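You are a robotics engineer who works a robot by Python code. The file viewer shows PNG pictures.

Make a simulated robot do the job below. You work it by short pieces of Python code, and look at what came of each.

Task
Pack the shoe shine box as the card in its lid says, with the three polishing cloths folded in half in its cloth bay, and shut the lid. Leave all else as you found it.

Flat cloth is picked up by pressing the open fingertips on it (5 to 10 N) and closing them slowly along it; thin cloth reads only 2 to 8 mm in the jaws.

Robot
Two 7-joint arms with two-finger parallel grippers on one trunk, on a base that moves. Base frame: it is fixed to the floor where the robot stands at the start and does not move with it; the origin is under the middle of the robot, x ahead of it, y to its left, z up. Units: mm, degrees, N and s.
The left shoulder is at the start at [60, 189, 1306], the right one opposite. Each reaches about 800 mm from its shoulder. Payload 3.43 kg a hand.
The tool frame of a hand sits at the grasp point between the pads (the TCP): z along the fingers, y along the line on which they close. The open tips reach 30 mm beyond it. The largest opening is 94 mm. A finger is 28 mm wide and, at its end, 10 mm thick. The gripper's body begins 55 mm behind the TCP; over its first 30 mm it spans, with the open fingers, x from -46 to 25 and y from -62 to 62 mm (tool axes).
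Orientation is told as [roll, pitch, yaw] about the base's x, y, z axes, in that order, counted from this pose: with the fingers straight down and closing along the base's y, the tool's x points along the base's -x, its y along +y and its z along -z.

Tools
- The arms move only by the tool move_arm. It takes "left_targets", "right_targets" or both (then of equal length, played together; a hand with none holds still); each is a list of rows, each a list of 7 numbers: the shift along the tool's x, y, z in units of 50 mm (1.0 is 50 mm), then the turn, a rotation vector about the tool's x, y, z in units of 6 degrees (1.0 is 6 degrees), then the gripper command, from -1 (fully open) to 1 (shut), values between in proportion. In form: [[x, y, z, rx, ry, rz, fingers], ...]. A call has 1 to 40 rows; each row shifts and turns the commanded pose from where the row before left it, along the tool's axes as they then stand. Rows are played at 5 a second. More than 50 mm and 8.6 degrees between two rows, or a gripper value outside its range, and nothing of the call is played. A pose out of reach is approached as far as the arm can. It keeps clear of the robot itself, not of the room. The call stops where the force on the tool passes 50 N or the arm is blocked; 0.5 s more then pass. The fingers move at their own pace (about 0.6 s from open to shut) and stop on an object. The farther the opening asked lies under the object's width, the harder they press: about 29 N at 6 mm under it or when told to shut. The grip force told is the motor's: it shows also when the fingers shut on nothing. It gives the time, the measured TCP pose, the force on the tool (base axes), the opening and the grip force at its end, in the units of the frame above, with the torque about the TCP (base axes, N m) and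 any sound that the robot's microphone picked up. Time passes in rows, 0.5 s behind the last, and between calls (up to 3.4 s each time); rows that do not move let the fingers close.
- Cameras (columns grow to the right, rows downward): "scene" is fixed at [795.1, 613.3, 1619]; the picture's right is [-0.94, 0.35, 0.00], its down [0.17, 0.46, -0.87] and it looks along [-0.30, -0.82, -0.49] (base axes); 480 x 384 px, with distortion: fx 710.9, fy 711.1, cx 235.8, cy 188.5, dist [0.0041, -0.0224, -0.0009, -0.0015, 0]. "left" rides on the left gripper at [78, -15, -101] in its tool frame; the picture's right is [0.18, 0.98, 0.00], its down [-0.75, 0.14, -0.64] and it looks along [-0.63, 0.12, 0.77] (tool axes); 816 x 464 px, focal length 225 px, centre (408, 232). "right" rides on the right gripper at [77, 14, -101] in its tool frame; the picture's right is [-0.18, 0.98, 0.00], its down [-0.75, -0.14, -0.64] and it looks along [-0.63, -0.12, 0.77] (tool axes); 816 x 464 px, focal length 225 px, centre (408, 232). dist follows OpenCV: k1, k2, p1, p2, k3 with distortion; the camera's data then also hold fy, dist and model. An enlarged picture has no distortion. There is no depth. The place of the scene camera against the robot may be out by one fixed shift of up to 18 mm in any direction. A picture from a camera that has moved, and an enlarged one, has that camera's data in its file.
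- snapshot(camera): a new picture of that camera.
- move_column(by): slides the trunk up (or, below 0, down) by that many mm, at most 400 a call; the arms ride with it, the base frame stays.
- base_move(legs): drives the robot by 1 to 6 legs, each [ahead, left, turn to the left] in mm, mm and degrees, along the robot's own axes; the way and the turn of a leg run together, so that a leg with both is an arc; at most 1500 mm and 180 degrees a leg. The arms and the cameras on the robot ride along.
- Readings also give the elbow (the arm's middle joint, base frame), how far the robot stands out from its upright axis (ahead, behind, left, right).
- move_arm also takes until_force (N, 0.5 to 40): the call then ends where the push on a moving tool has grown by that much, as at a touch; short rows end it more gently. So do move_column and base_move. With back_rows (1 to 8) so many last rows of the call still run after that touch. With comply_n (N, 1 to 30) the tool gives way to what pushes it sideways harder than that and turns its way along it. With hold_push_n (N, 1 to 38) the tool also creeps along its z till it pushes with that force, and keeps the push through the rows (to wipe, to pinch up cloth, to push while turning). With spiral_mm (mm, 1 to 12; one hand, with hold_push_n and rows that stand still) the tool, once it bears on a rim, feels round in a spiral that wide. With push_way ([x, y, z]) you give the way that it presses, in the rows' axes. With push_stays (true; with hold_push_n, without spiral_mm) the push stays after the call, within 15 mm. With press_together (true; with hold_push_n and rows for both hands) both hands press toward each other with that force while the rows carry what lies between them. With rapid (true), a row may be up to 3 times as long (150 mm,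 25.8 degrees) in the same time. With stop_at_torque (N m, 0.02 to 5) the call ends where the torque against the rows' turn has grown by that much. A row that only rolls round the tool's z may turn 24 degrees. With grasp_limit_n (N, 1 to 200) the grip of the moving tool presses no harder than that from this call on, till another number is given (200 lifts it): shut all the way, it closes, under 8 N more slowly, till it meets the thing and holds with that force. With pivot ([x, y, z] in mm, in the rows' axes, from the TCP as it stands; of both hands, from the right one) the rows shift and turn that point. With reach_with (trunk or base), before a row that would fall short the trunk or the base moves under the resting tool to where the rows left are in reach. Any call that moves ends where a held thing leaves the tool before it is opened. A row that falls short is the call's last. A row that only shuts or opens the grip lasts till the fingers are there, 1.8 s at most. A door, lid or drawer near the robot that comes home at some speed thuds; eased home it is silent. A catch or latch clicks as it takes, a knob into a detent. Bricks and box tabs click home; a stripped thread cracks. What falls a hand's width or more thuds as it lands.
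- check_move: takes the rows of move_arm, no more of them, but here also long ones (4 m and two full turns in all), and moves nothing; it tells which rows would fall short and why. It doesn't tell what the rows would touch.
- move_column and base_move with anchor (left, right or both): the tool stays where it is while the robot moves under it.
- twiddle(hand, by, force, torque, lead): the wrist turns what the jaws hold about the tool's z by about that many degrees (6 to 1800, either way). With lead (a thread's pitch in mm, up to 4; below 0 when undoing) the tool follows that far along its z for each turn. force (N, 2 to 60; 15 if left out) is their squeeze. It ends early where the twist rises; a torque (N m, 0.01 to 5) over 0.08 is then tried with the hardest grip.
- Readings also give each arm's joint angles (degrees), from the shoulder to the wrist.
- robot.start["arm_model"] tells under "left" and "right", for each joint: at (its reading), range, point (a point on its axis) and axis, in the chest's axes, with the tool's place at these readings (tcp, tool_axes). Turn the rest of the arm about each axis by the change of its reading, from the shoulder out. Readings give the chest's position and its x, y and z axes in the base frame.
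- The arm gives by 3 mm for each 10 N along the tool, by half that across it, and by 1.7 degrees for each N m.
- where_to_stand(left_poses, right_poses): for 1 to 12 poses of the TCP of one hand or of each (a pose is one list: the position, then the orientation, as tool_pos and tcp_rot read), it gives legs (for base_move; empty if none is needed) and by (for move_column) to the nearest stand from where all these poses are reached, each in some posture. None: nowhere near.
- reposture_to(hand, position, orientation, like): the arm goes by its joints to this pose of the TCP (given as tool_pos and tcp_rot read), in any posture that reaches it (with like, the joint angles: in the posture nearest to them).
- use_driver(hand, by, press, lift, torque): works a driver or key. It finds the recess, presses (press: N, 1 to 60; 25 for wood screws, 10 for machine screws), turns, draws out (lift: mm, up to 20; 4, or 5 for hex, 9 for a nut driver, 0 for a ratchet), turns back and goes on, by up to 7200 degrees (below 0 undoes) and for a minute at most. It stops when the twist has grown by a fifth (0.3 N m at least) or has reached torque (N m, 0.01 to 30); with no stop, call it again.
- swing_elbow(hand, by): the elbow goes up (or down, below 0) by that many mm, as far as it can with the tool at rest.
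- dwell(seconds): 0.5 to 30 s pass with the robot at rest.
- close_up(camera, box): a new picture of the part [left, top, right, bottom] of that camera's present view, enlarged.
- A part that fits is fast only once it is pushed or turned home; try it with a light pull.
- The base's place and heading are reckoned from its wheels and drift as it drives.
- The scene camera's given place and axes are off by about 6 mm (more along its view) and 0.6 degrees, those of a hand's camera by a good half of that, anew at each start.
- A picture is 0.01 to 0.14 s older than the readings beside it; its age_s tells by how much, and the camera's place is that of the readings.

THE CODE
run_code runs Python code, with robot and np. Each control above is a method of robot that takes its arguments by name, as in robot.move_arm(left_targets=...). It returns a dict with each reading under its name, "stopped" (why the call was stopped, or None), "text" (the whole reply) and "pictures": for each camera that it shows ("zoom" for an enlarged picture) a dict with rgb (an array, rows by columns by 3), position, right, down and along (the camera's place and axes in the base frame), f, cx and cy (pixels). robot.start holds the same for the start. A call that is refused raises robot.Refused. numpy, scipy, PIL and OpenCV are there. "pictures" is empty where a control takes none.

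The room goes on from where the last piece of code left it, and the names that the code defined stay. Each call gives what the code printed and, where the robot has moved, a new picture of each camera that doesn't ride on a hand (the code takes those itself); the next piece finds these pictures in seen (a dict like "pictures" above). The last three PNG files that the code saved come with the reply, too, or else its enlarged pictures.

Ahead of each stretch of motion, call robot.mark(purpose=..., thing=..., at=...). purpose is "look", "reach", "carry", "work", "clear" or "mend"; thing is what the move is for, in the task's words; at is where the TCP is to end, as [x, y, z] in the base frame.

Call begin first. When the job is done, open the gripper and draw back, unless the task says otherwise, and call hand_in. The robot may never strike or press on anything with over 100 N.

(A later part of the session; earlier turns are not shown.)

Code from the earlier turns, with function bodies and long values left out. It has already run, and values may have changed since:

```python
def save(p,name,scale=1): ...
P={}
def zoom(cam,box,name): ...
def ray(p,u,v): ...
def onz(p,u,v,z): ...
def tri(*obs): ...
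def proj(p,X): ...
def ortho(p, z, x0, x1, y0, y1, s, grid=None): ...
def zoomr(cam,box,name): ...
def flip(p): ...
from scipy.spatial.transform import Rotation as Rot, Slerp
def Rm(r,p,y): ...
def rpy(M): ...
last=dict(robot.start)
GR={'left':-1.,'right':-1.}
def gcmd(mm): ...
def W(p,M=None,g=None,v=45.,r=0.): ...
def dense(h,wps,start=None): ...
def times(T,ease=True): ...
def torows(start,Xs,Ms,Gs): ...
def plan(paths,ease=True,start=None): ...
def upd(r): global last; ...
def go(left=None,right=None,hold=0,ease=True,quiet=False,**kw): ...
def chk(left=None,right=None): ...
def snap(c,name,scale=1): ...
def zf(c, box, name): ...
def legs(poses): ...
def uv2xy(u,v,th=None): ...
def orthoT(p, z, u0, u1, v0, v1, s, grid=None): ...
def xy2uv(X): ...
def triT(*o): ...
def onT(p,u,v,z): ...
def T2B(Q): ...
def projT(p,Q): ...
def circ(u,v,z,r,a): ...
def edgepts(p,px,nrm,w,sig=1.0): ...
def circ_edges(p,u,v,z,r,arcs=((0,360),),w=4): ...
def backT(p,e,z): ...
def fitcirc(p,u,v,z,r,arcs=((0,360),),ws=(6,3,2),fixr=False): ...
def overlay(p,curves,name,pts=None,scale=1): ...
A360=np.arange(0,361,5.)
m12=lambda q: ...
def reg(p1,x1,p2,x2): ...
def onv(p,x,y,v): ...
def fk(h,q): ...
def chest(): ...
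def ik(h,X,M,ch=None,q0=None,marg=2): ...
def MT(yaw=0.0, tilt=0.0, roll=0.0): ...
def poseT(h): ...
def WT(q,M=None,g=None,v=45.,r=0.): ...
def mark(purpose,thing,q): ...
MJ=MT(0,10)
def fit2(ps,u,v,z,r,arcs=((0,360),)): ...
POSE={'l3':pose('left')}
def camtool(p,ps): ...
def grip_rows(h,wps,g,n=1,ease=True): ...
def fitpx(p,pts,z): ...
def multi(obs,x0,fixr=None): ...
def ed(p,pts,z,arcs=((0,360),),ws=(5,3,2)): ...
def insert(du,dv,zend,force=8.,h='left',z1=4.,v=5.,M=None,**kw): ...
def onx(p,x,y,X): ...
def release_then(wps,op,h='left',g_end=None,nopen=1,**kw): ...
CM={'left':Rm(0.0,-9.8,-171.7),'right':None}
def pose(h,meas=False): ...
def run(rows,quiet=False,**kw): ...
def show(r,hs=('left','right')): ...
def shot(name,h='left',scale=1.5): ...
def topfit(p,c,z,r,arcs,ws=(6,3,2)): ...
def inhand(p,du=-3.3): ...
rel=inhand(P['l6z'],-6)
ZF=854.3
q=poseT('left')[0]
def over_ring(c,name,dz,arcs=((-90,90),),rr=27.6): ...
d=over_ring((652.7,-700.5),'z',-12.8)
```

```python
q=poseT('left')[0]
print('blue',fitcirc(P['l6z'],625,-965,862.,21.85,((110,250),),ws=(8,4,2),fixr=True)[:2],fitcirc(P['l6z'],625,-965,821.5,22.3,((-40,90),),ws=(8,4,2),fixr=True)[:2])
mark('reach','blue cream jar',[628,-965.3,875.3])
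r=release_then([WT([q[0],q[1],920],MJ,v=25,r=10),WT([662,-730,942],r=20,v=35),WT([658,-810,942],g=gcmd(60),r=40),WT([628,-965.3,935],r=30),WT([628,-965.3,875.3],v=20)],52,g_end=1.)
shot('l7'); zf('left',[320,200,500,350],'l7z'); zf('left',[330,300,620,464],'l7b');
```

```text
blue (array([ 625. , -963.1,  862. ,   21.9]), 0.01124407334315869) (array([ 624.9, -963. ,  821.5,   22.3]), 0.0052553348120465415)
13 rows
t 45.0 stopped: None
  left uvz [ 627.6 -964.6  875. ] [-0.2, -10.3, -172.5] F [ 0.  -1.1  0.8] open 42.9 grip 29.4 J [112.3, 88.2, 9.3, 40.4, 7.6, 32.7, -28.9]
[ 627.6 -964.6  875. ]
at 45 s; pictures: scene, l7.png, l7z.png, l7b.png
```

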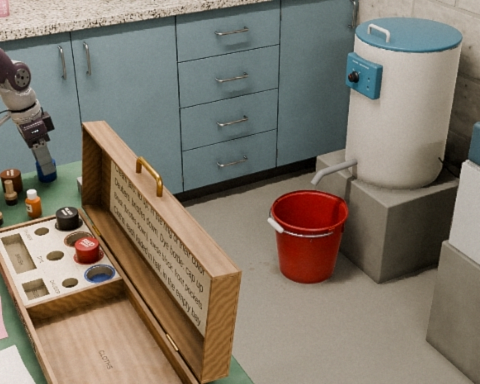

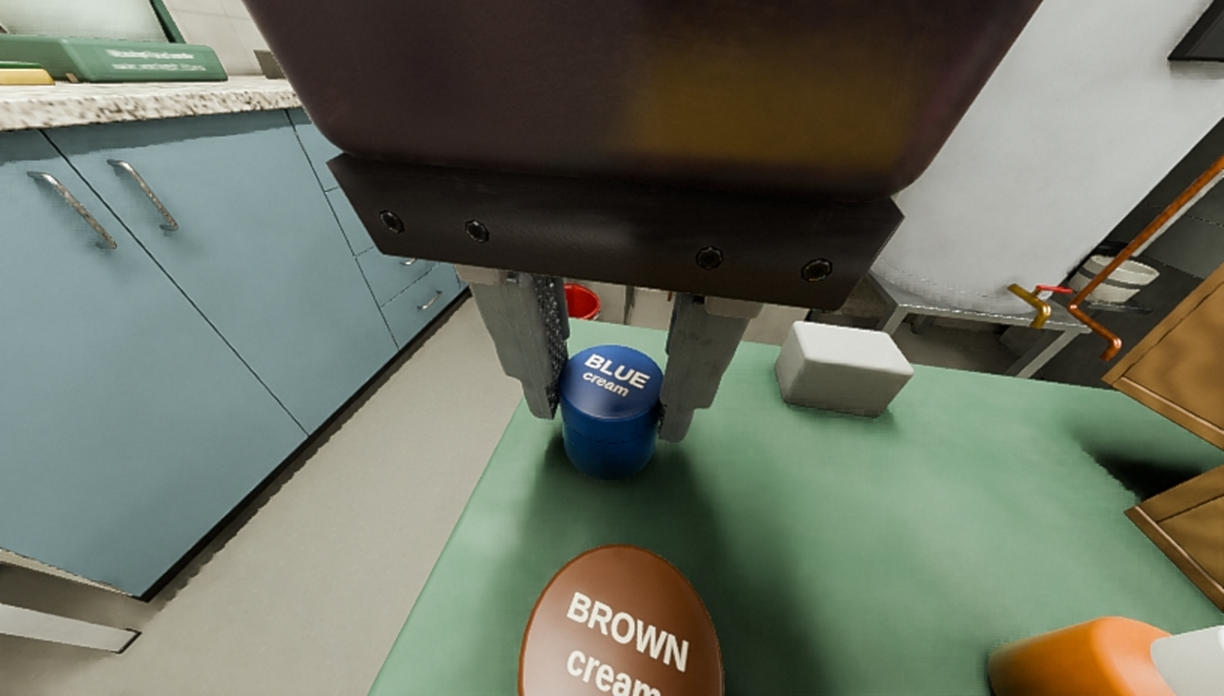

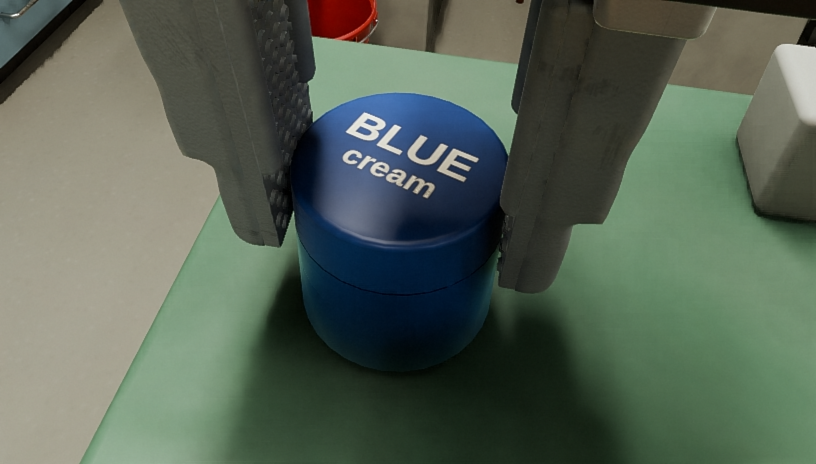

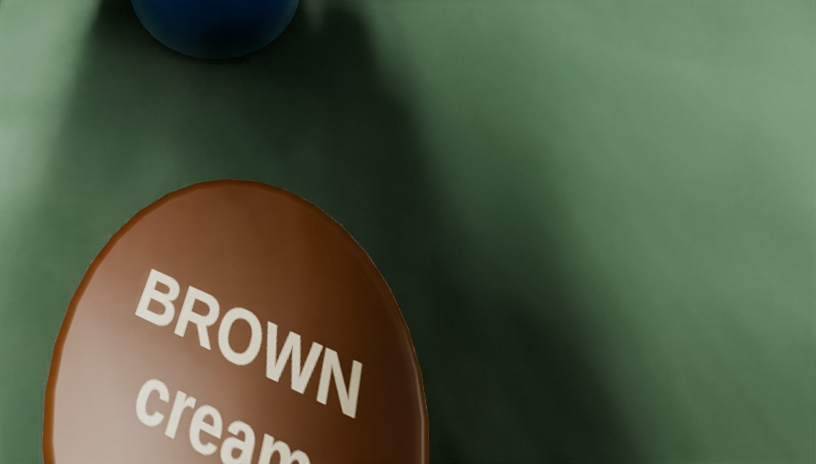

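```python
print('brown',fitcirc(P['l7b'],708,-949,862.,21.85,((90,270),),ws=(20,8,3))[:2])
zf('left',[490,190,640,300],'l7s')
q=poseT('left')[0]; rel=np.array([-3.3,.5,-13])
mark('carry','blue cream jar',[656.5,-516,893])
r=go(left=[WT([q[0],q[1],915],MJ,v=25,r=20),WT([662,-820,953],r=40,v=45),WT([658,-516,953],r=22),WT([656.3,-516,918],v=20)])
d=over_ring((653.2,-515.5),'z',-13.0); print(d)
```

```text
brown (array([ 707.3, -947.2,  862. ,   22. ]), 0.04813830669721497)
t 48.5 stopped: None
  left uvz [ 658.5 -513.9  918. ] [-0.1, -10.2, -172.4] F [-0.4 -0.1 -1.2] open 42.9 grip 29.3 J [60.5, 76.4, 14.9, 48.3, -9.3, 31.7, 36.5]
jar top [ 655.2 -513.5  905.    21.9] 0.06 foot [ 655.3 -513.3  864.5   22.3] 0.01 ring [ 653.1 -515.   854.3   27.8] 0.05 -> shift [-2.2 -1.5] [-2.2 -1.7]
[-2.2 -1.6]
at 48 s; pictures: scene, l7s.png, z.png
```

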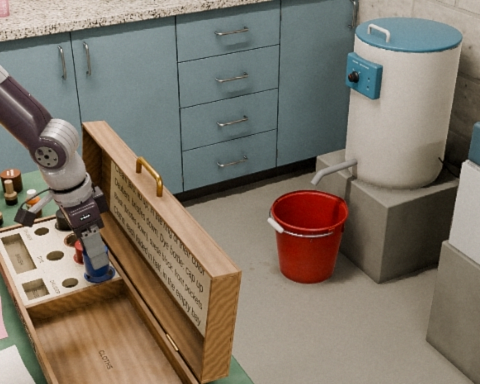

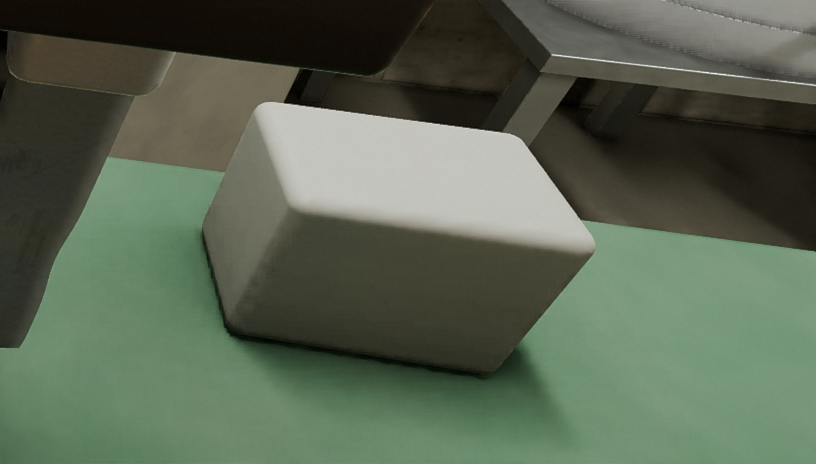

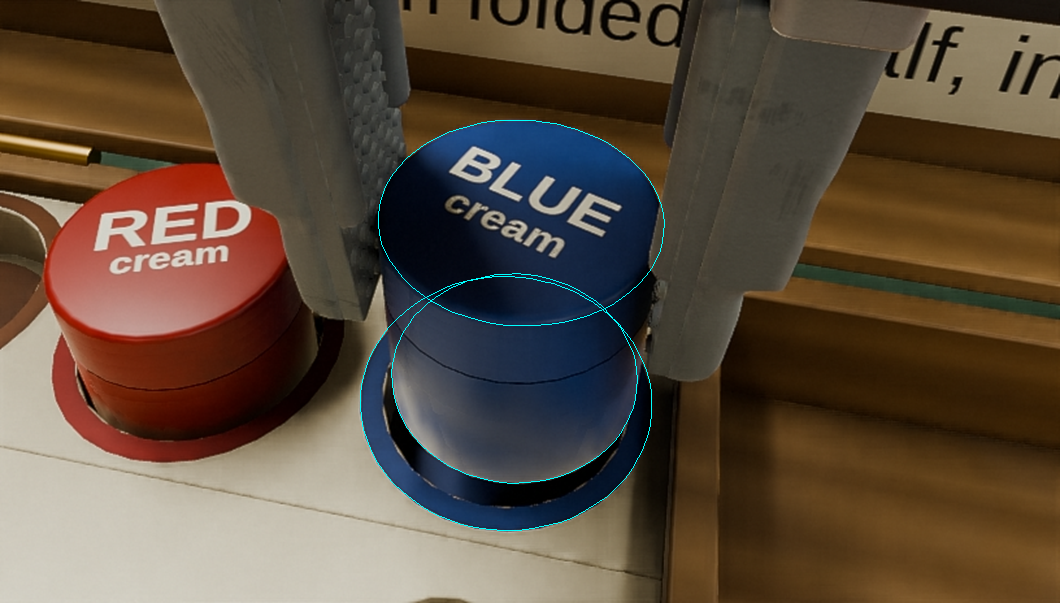

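```python
r=insert(-1.8,-1.3,889.); zf('left',[320,200,500,350],'z2');
```

```text
t 50.5 stopped: stopped in row 6 (left hand): the force on the tool changed by as much as was asked; the commanded pose now lies on the row's line, as far along as the tool got
  left uvz [ 656.  -514.5  893. ] [0.0, -10.2, -172.4] F [-0.  -0.2  0.2] open 42.9 grip 29.8 J [60.7, 82.6, 12.9, 43.4, -9.1, 32.5, 36.2]
[ 656.  -514.5  893. ] [-0.01, 0.0, 0.0]
at 51 s; pictures: scene, z2.png
```

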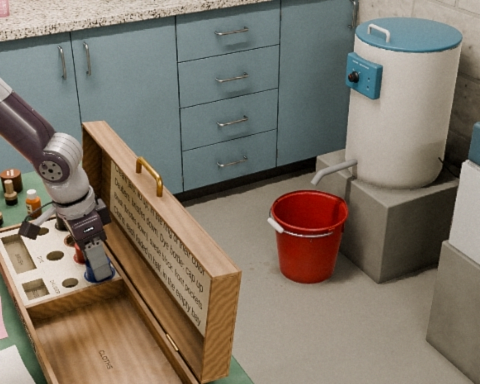

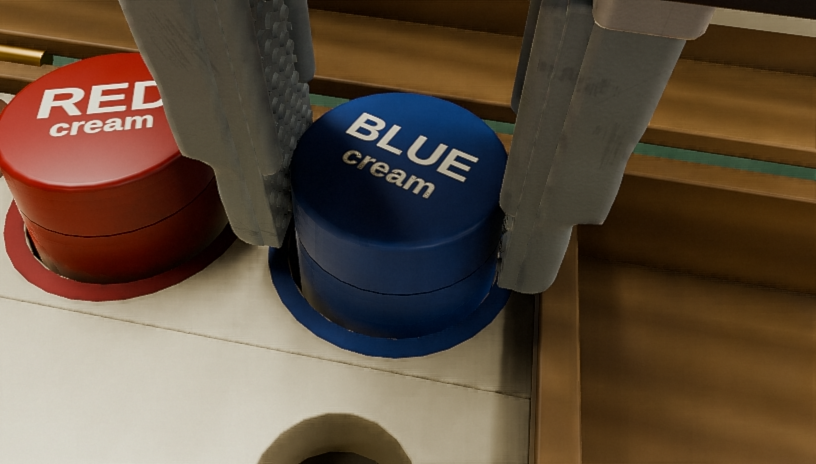

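```python
print('dauber2 top',triT((P['l3'],246/1.5,645/1.5),(P['l4'],77/1.5,591/1.5)))
print('dye top',triT((P['l3'],509/1.5,572/1.5),(P['l4'],471/1.5,501/1.5),(P['l6'],893/1.5,609/1.5),(P['l5'],68/1.5,403/1.5)))
def minus(a): return a
for nm,pp in [('dye',(529,208)),('d1',(481,343)),('d2',(385,238))]: print(nm,onT(P['l2obj'],*pp,867.))
print('l2 red/black at 852',fitcirc(P['l2obj'],625,-799.3,853.,21.8)[:2],fitcirc(P['l2obj'],619,-897,853.,21.8)[:2])
q=poseT('left')[0]; MB=MT(30,10)
off=xy2uv(MB[:,2])*19.3; tg=np.array([707.3-off[0],-947.6-off[1],875.2]); print(tg)
wl=[WT([q[0],q[1],920],MJ,v=25,r=10),WT([666,-545,945],r=20,v=35),WT([690,-790,945],MT(12,10),g=gcmd(58),r=50),WT([tg[0],tg[1],940],MB,r=30),WT(tg,v=20)]
chk(left=wl)
```

```text
dauber2 top (array([ 724.3, -891.3,  874.9]), [0.0, 0.0])
dye top (array([ 692.2, -822.1,  876.4]), [0.4, 0.6, 0.4, 0.8])
dye [ 690.  -824.3  867. ]
d1 [ 769.5 -826.1  867. ]
d2 [ 722.6 -895.4  867. ]
l2 red/black at 852 (array([ 624.7, -799.8,  853. ,   21.7]), 0.1618853628957666) (array([ 618.7, -897.6,  853. ,   21.6]), 0.14782114970301308)
[ 710.2 -945.9  875.2]
15 rows: every row is in reach
at 51 s; pictures: scene
```

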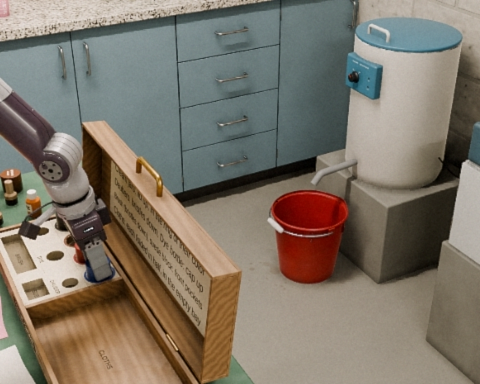

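```python
mark('reach','brown cream jar',tg)
r=release_then(wl,51,g_end=1.)
shot('l8'); zf('left',[320,200,500,350],'l8z'); zf('left',[440,240,816,464],'l8b');
```

```text
17 rows
t 55.3 stopped: None
  left uvz [ 708.9 -948.2  874.8] [-0.3, -10.0, -142.6] F [-0.8  0.1  0.2] open 42.9 grip 28.8 J [112.0, 68.6, 26.1, 63.6, -4.8, 11.7, 12.0]
[ 708.9 -948.2  874.8]
at 55 s; pictures: scene, l8.png, l8z.png, l8b.png
```

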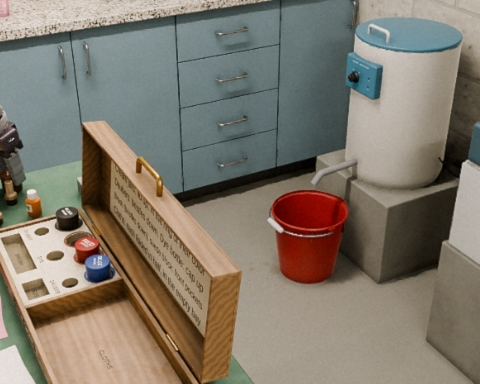

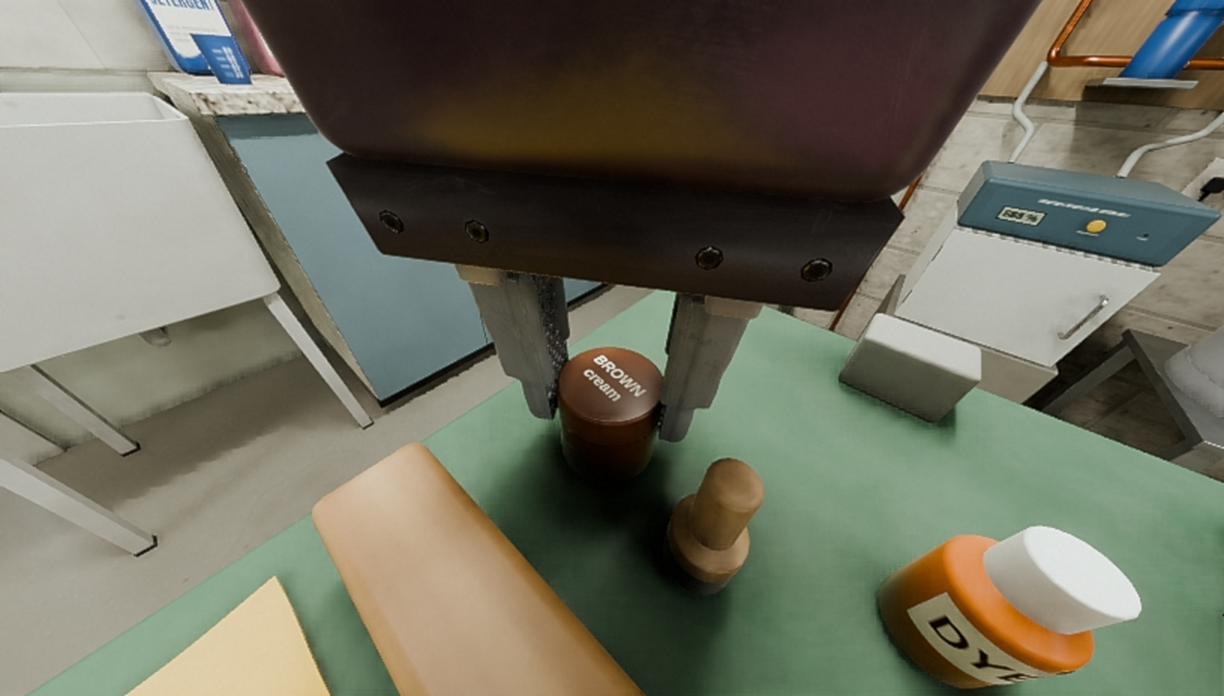

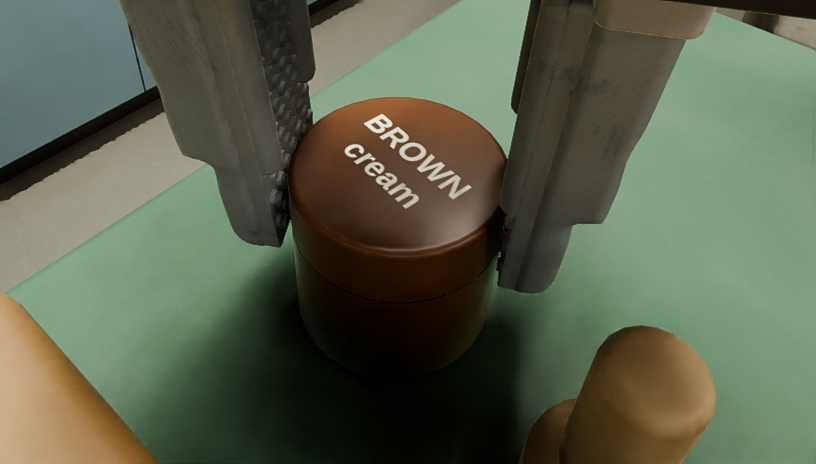

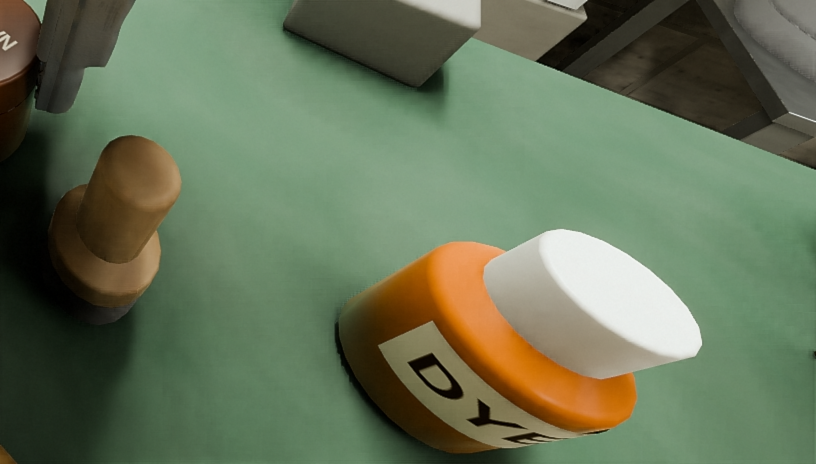

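```python
CM['left']=Rot.from_euler('z',-0.22,degrees=True).as_matrix()@CM['left']
zf('left',[180,270,480,464],'l8br')
q=poseT('left')[0]; rel=np.array([-1.8,.5,-13])
mark('carry','brown cream jar',[654.6,-638.8,893])
r=go(left=[WT([q[0]-3,q[1]-3,925],MB,v=25,r=20),WT([670,-830,953],MT(10,10),r=40,v=45),WT([656,-639,953],MJ,r=22),WT([654.6,-638.8,918],v=20)])
d=over_ring((652.8,-638.3),'z',-12.8); print(d)
```

```text
t 58.8 stopped: None
  left uvz [ 655.1 -639.4  918.2] [0.1, -10.3, -171.9] F [-0.  -0.2 -0.7] open 42.9 grip 29.6 J [74.1, 65.8, 23.4, 60.9, -8.6, 20.2, 23.8]
jar top [ 653.5 -639.1  905.4   21.9] 0.09 foot [ 653.7 -639.2  864.9   22.3] 0.05 ring [ 653.  -638.5  854.3   27.8] 0.04 -> shift [-0.5  0.6] [-0.7  0.7]
[-0.6  0.6]
at 59 s; pictures: scene, l8br.png, z.png
```

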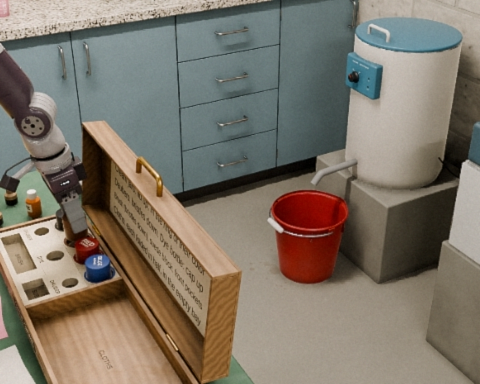

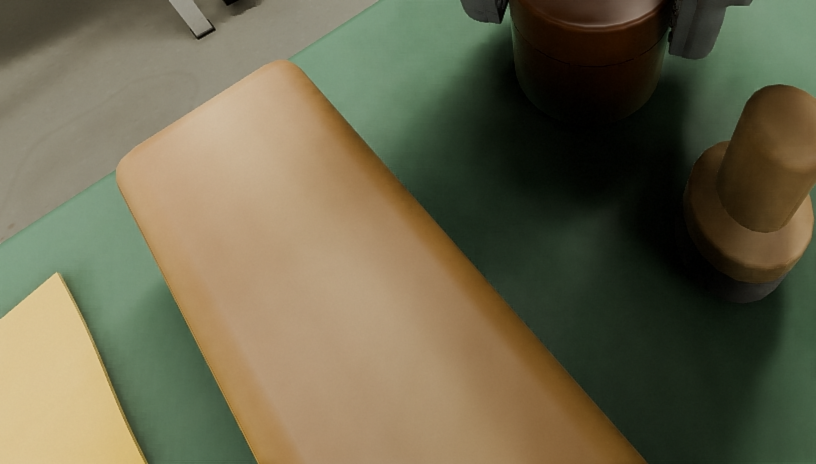

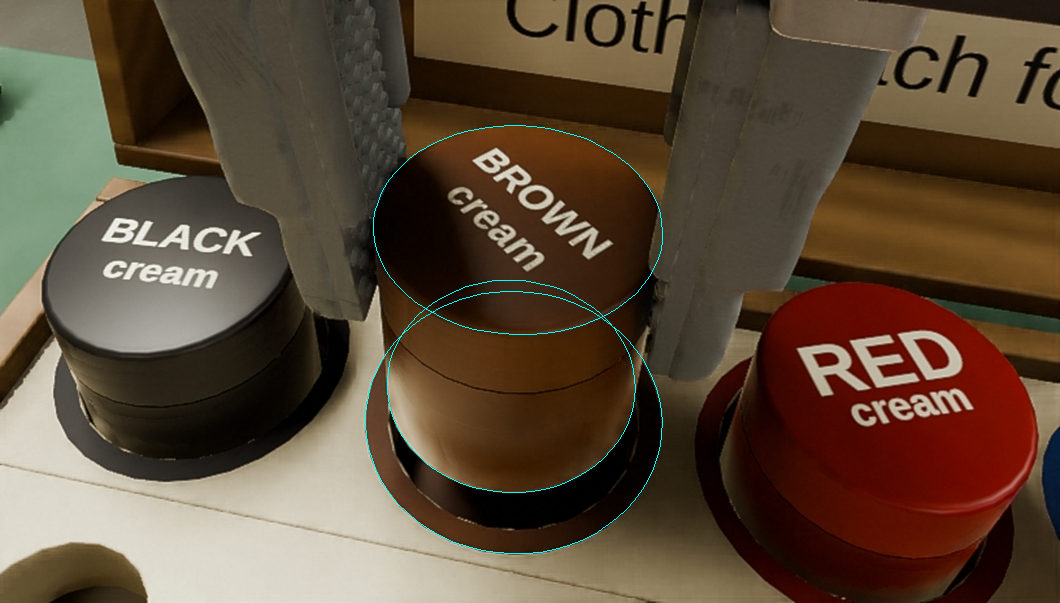

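```python
r=insert(-0.2,0.6,889.); zf('left',[320,200,500,350],'z2')
# dye bottle dimensions
o=[]
f,e,E=ed(P['l8b'],[(555,230),(620,255),(680,305),(700,345),(640,350),(560,280)],876.4,arcs=((90,250),),ws=(6,3,2)); print('cap',f,e)
f,e,E=ed(P['l3left'],[(655,270),(611,315),(686,305),(645,346)],876.4,arcs=((100,260),),ws=(4,2)); print('cap l3',f,e)
c=(692.2,-822.1)
cur=[circ(*c,876.4,9.3,A360),circ(*c,864,9.3,A360),circ(*c,860,15.3,A360),circ(*c,821.5,15.3,A360)]
c=(724.3,-891.3)
cur+=[circ(*c,874,7.3,A360),circ(*c,847,13.3,A360),circ(*c,837,13.3,A360),circ(*c,821.5,13,A360)]
overlay(P['l8b'],cur,'a.png',scale=1.3); overlay(P['l4'],cur,'b.png',scale=1.8)
```

```text
t 60.7 stopped: stopped in row 6 (left hand): the force on the tool changed by as much as was asked; the commanded pose now lies on the row's line, as far along as the tool got
  left uvz [ 654.3 -639.   892.5] [0.2, -10.2, -171.9] F [-0.  -0.2 -0.6] open 42.9 grip 28.9 J [74.0, 70.9, 22.6, 57.0, -8.8, 19.9, 24.0]
[ 654.3 -639.   892.5] [0.0, 0.02, 0.01]
cap [ 691.4 -821.   876.4    9.3] 0.05464667192333916
cap l3 [ 692.2 -822.1  876.4    9.6] 0.03691603376743835
at 61 s; pictures: scene, z2.png, a.png, b.png
```

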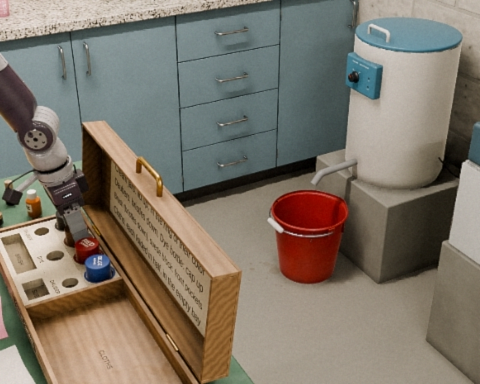

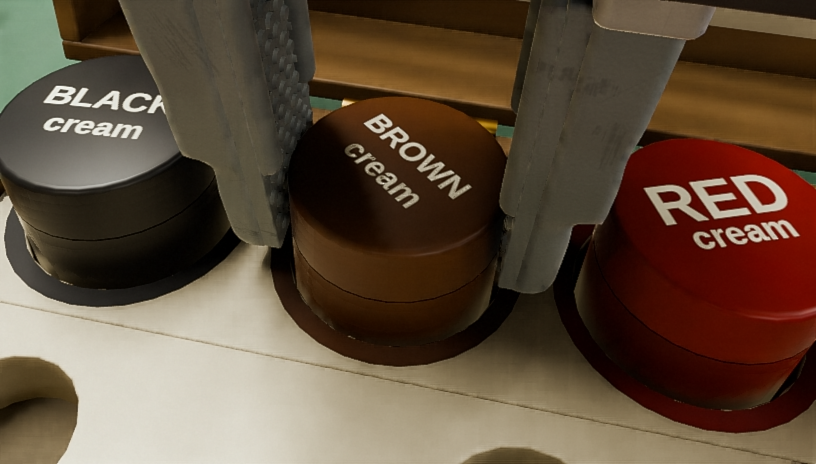

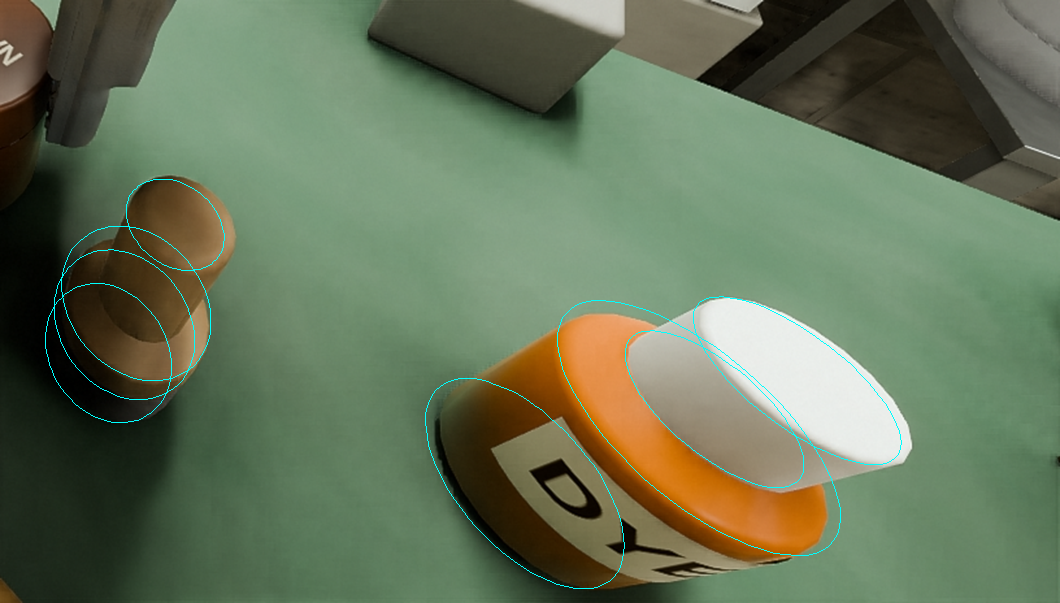

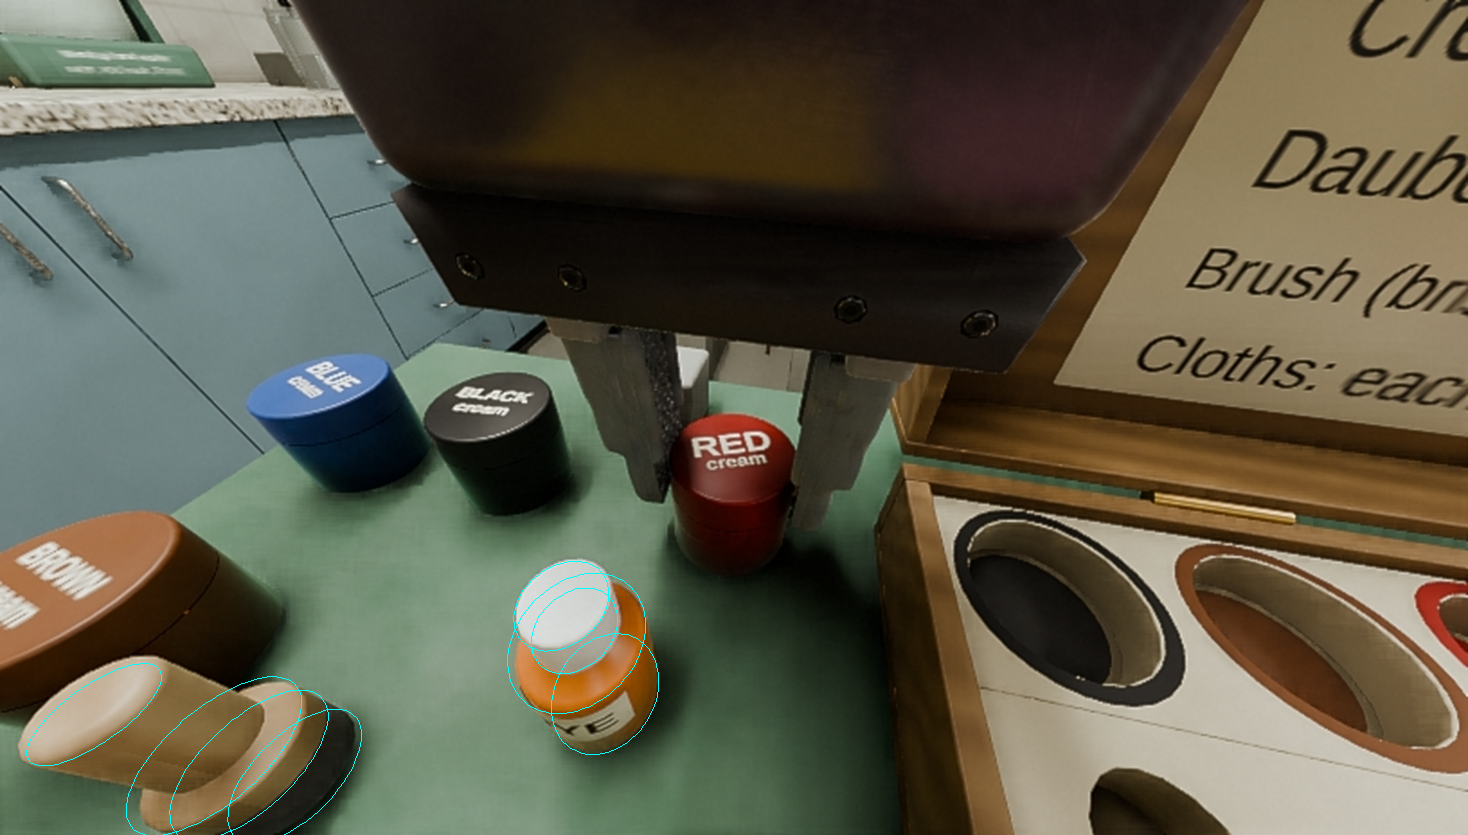

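```python
q=poseT('left')[0]; tg=np.array([695.5,-822.3,875.])
mark('reach','dye bottle',tg)
r=release_then([WT([q[0],q[1],922],MJ,v=25,r=10),WT([668,-668,942],r=20,v=35),WT([tg[0],tg[1],942],g=gcmd(46),r=30),WT(tg,v=20)],50,g_end=1.)
shot('l9'); zf('left',[320,200,500,350],'l9z'); zf('left',[150,280,480,464],'l9b');
```

```text
12 rows
t 64.7 stopped: None
  left uvz [ 695.6 -822.1  874.7] [-0.3, -10.1, -172.2] F [ 0.2 -0.6 -0.3] open 28.1 grip 29.4 J [97.6, 64.7, 31.0, 66.1, 11.4, 8.4, -19.0]
[ 695.6 -822.1  874.7]
at 65 s; pictures: scene, l9.png, l9z.png, l9b.png
```

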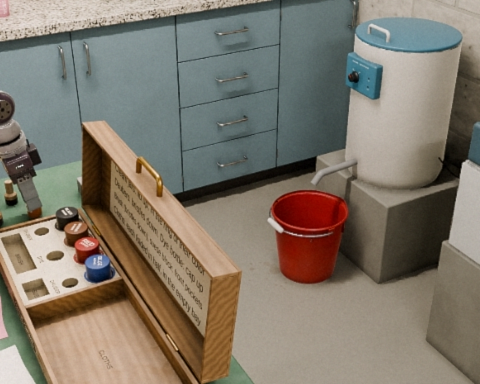

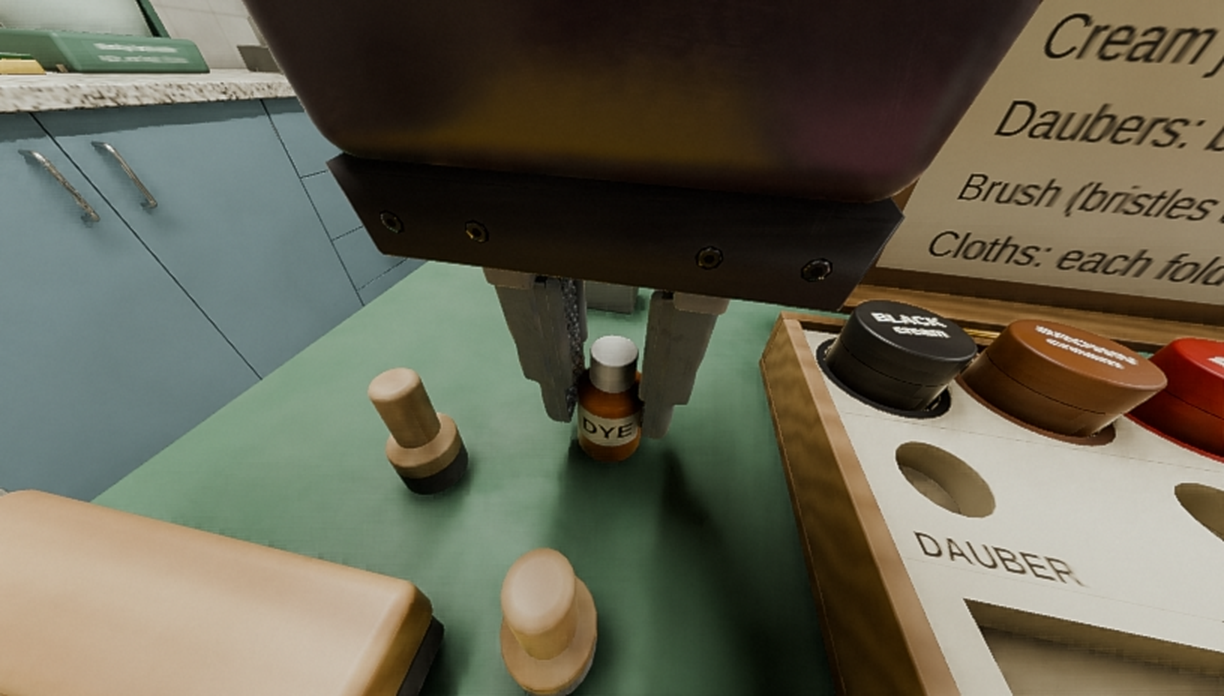

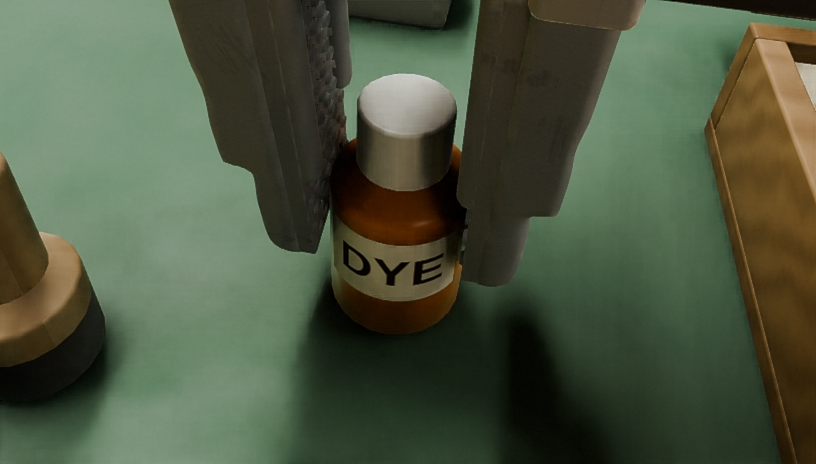

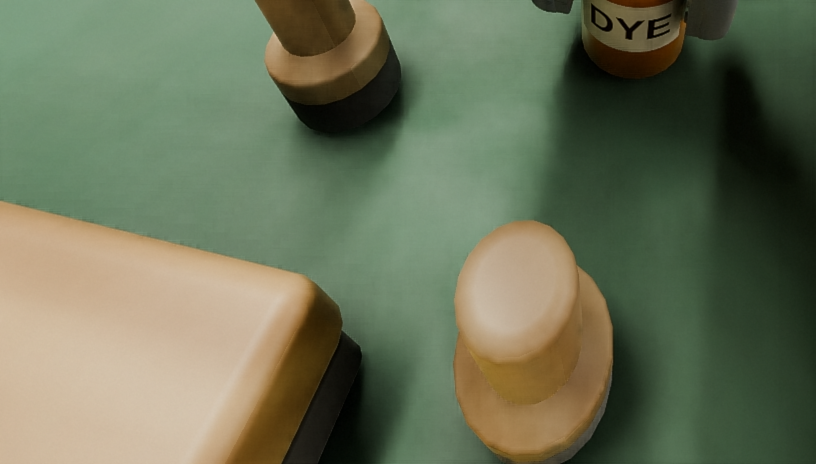

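```python
p=P['l9z']; q=poseT('left')[0]
cap=ed(p,[(405,73),(358,105),(456,108),(380,79),(435,81)],876.2,arcs=((100,260),),ws=(3,2)); print('cap',cap[:2])
for z in (820.,822.,824.): print('foot',ed(p,[(334,295),(350,319),(395,334),(435,325),(457,300)],z,arcs=((-70,70),),ws=(3,2))[:2])
rel=cap[0][:3]-q; print(rel)
print('dauber1',ed(P['l9b'],[(527,220),(456,295),(578,285),(510,362)],873.,arcs=((0,360),),ws=(3,2))[:2], ed(P['l9b'],[(456,365),(475,430),(530,460),(590,430),(611,350)],845.,arcs=((-90,110),),ws=(3,2))[:2])
print('dauber2',triT((P['l9'],393/1.5,383/1.5),(P['l8'],737/1.5,484/1.5)))
tg=np.array([706.7-rel[0],-607.6-rel[1],918.]); print(tg)
mark('carry','dye bottle',[tg[0],tg[1],893])
r=go(left=[WT([q[0],q[1],910],MJ,v=25,r=15),WT([710,-780,938],r=25,v=35),WT([tg[0],tg[1],938],r=18),WT(tg,v=20)])
zf('left',[340,210,480,330],'l10z');
```

```text
cap (array([ 691.4, -821.3,  876.2,    9.3]), 0.012154402974706713)
foot (array([ 689.9, -821.8,  820. ,   15.4]), 0.00809202681882848)
foot (array([ 691.3, -821.6,  822. ,   15.2]), 0.007976647241441093)
foot (array([ 692.7, -821.4,  824. ,   15. ]), 0.00786128273712805)
[-4.2  0.8  1.5]
dauber1 (array([ 769.6, -824.1,  873. ,    7.8]), 0.042135440709706096) (array([ 771.5, -822.9,  845. ,   12.3]), 0.05530159938750501)
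dauber2 (array([ 725.4, -889.6,  876.9]), [0.1, 0.1])
[ 710.9 -608.4  918. ]
t 67.4 stopped: None
  left uvz [ 710.8 -607.4  918.2] [0.1, -10.1, -172.3] F [ 0.  -0.7 -0.6] open 28.1 grip 28.7 J [68.0, 56.6, 33.7, 66.9, -16.0, 13.8, 37.0]
at 67 s; pictures: scene, l10z.png
```

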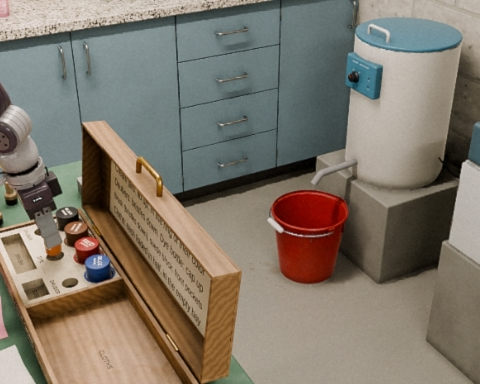

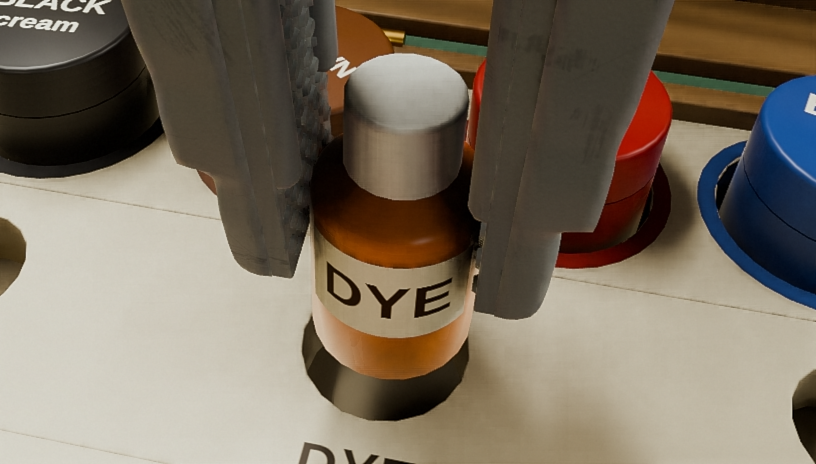

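```python
p=P['l10z']; q=poseT('left')[0]
b=fitcirc(p,q[0]+rel[0],q[1]+rel[1],q[2]-52.7,15.2,((-70,70),),ws=(4,3,2),fixr=True)[0]
f=fitcirc(p,706.7,-607.6,ZF,16.3,((-85,85),),ws=(6,3,2))[0]
d=f[:2]-b[:2]; print(b,f,d)
if np.linalg.norm(d)<2.5: r=insert(d[0]+0.4,d[1],888.,force=6); zf('left',[320,200,500,350],'z2')
```

```text
[ 706.3 -607.3  865.5   15.2] [ 707.  -608.2  854.3   16.5] [ 0.6 -0.9]
t 69.6 stopped: stopped in row 7 (left hand): the force on the tool changed by as much as was asked; the commanded pose now lies on the row's line, as far along as the tool got
  left uvz [ 711.8 -608.7  892.6] [0.1, -10.2, -172.2] F [-0.8 -0.5  0. ] open 28.1 grip 28.7 J [68.1, 61.1, 34.0, 63.4, -17.4, 12.7, 38.3]
[ 711.8 -608.7  892.6] [0.05, 0.04, -0.01]
at 70 s; pictures: scene, z2.png
```

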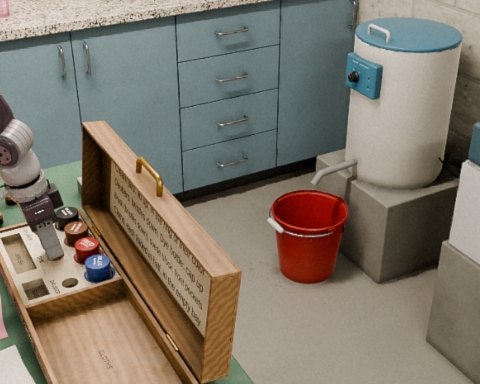

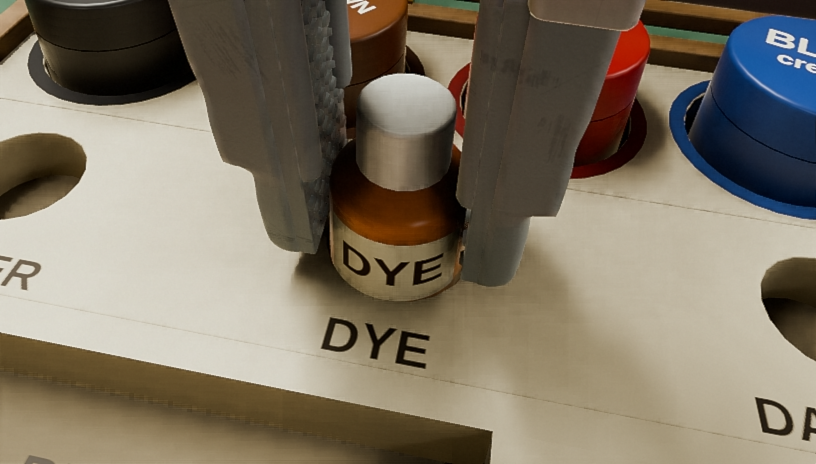

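```python
print('brush end',onT(P['l9b'],305,275,853.),onT(P['l9b'],361,352,822.),triT((P['l9b'],305,277),(P['l2obj'],420,349)))
q=poseT('left')[0]; tg=np.array([773.5,-824,884.])
mark('reach','dauber',tg)
r=release_then([WT([q[0],q[1],935],MJ,v=25,r=10),WT([725,-650,948],r=20,v=35),WT([tg[0],tg[1],945],g=gcmd(32),r=30),WT(tg,v=20)],40,g_end=1.)
shot('l11'); zf('left',[340,210,480,330],'l11z'); zf('left',[60,230,400,440],'l11b');
```

```text
brush end [ 770.4 -861.7  853. ] [ 774.2 -859.1  822. ] (array([ 770.8, -862. ,  849.7]), [1.3, 1.3])
13 rows
t 73.3 stopped: None
  left uvz [ 774.1 -825.   884.3] [-0.1, -10.2, -172.4] F [-0.1 -0.3  1.7] open 14.3 grip 29.1 J [99.8, 50.3, 47.2, 76.3, -25.6, -4.4, 15.5]
[ 774.1 -825.   884.3]
at 73 s; pictures: scene, l11.png, l11z.png, l11b.png
```

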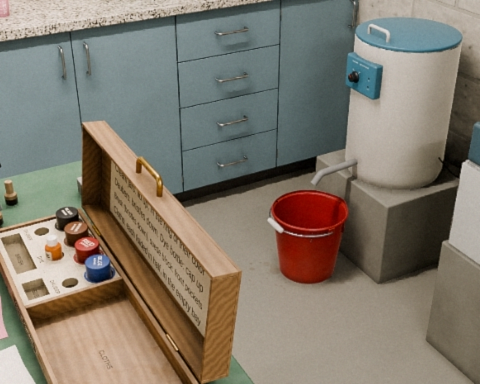

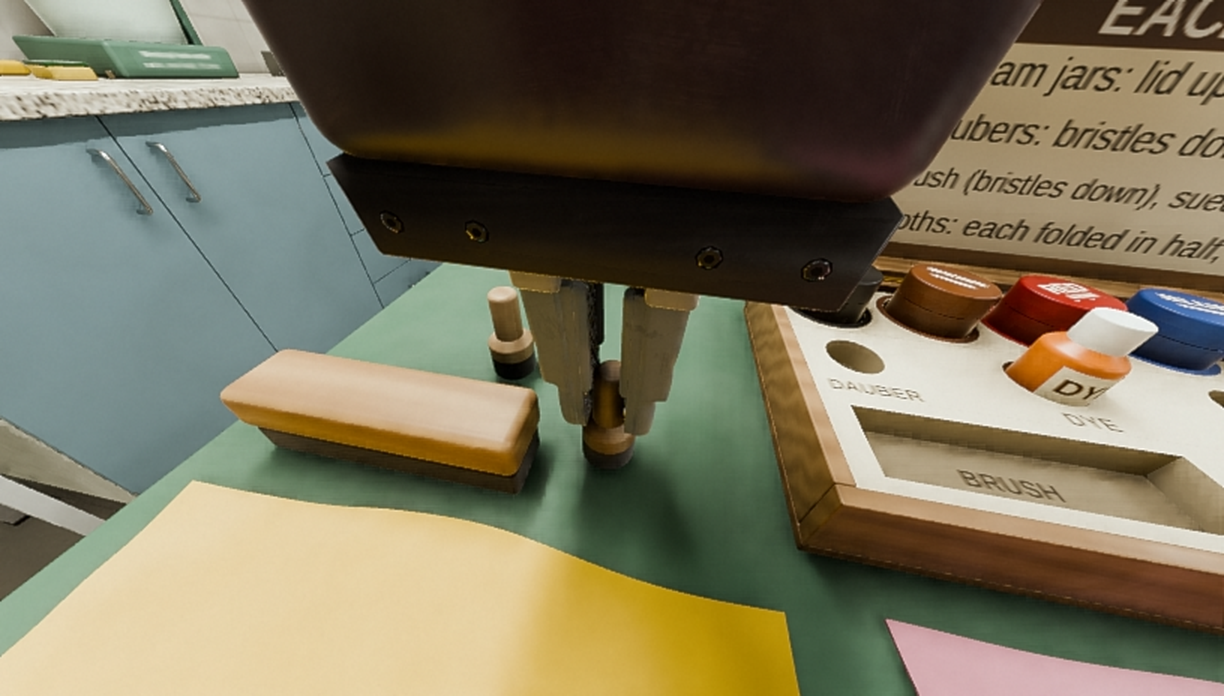

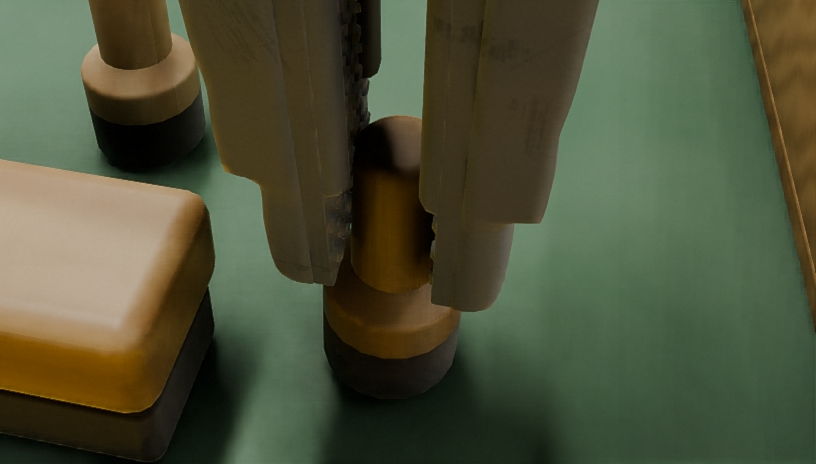

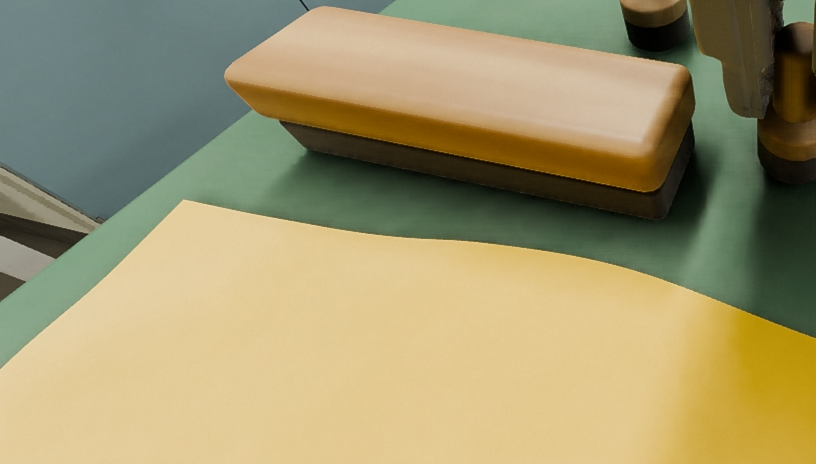

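```python
p=P['l11z']; q=poseT('left')[0]
for z in (820.,822.,824.): print('foot',ed(p,[(324,345),(342,382),(388,399),(430,389),(455,357)],z,arcs=((-70,70),),ws=(3,2))[:2])
print('top',ed(p,[(395,115),(356,145),(370,124),(420,121)],874.,arcs=((130,260),),ws=(3,2))[:2])
b=ed(p,[(324,345),(342,382),(388,399),(430,389),(455,357)],822.,arcs=((-70,70),),ws=(3,2))[0]; rel=b[:3]-q; rb=b[3]; print(rel)
print('dauber2 foot',ed(p,[(96,135),(110,162),(145,172),(185,160),(204,130)],822.,arcs=((-50,100),),ws=(3,2))[:2])
tg=np.array([706.9-rel[0],-515.3-rel[1],927.]); print(tg)
mark('carry','dauber',[tg[0],tg[1],902])
r=go(left=[WT([q[0],q[1],925],MJ,v=25,r=15),WT([765,-780,943],r=25,v=35),WT([752,-560,943],r=40),WT([tg[0],tg[1],943],r=14,v=30),WT(tg,v=20)])
zf('left',[340,210,480,330],'l12z');
```

```text
foot (array([ 768.8, -825.1,  820. ,   13.2]), 0.032539677668909306)
foot (array([ 770.1, -824.9,  822. ,   13.1]), 0.03213826145890408)
foot (array([ 771.4, -824.7,  824. ,   12.9]), 0.031735676647400624)
top (array([ 769.4, -824.6,  874. ,    7.2]), 0.015464770113996273)
[ -4.    0.1 -62.3]
dauber2 foot (array([ 726.9, -892.3,  822. ,   11.9]), 0.07462698164652082)
[ 710.9 -515.4  927. ]
t 76.2 stopped: None
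  left uvz [ 711.7 -513.6  926.5] [-0.1, -10.2, -172.3] F [ 0.5 -0.6 -0.3] open 14.3 grip 29.1 J [57.3, 57.5, 41.9, 45.6, -11.9, 26.8, 42.6]
at 76 s; pictures: scene, l12z.png
```

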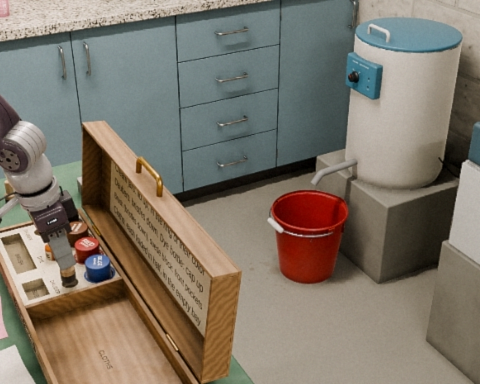

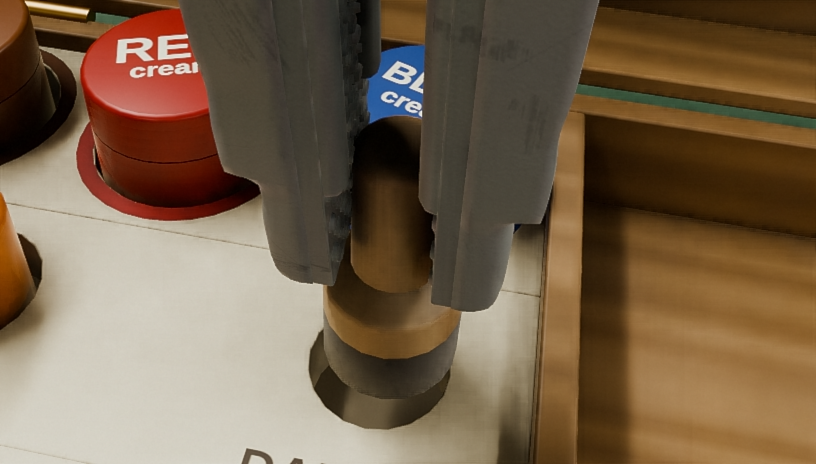

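```python
p=P['l12z']; q=poseT('left')[0]
b=fitcirc(p,q[0]+rel[0],q[1]+rel[1],q[2]+rel[2],rb,((-70,70),),ws=(3,2),fixr=True)[0]
f=ed(p,[(309,370),(330,410),(385,429),(430,413),(449,385)],ZF,arcs=((-85,75),),ws=(3,2))[0]
d=f[:2]-b[:2]; print(b,f,d)
shot('l12'); zf('left',[100,260,816,464],'l12b')
if np.linalg.norm(d)<3: r=insert(d[0]+0.3,d[1],897.,force=6); zf('left',[340,210,480,330],'z2')
```

```text
[ 707.5 -513.4  864.2   13.1] [ 706.8 -515.4  854.3   14.6] [-0.7 -2. ]
t 78.1 stopped: stopped in row 6 (left hand): the force on the tool changed by as much as was asked; the commanded pose now lies on the row's line, as far along as the tool got
  left uvz [ 710.8 -515.4  901.6] [-0.1, -10.2, -172.3] F [ 0.3 -0.3 -0.3] open 14.3 grip 28.6 J [57.6, 62.7, 40.4, 42.6, -12.2, 26.0, 42.7]
[ 710.8 -515.4  901.6] [0.03, 0.06, 0.0]
at 78 s; pictures: scene, l12.png, l12b.png, z2.png
```

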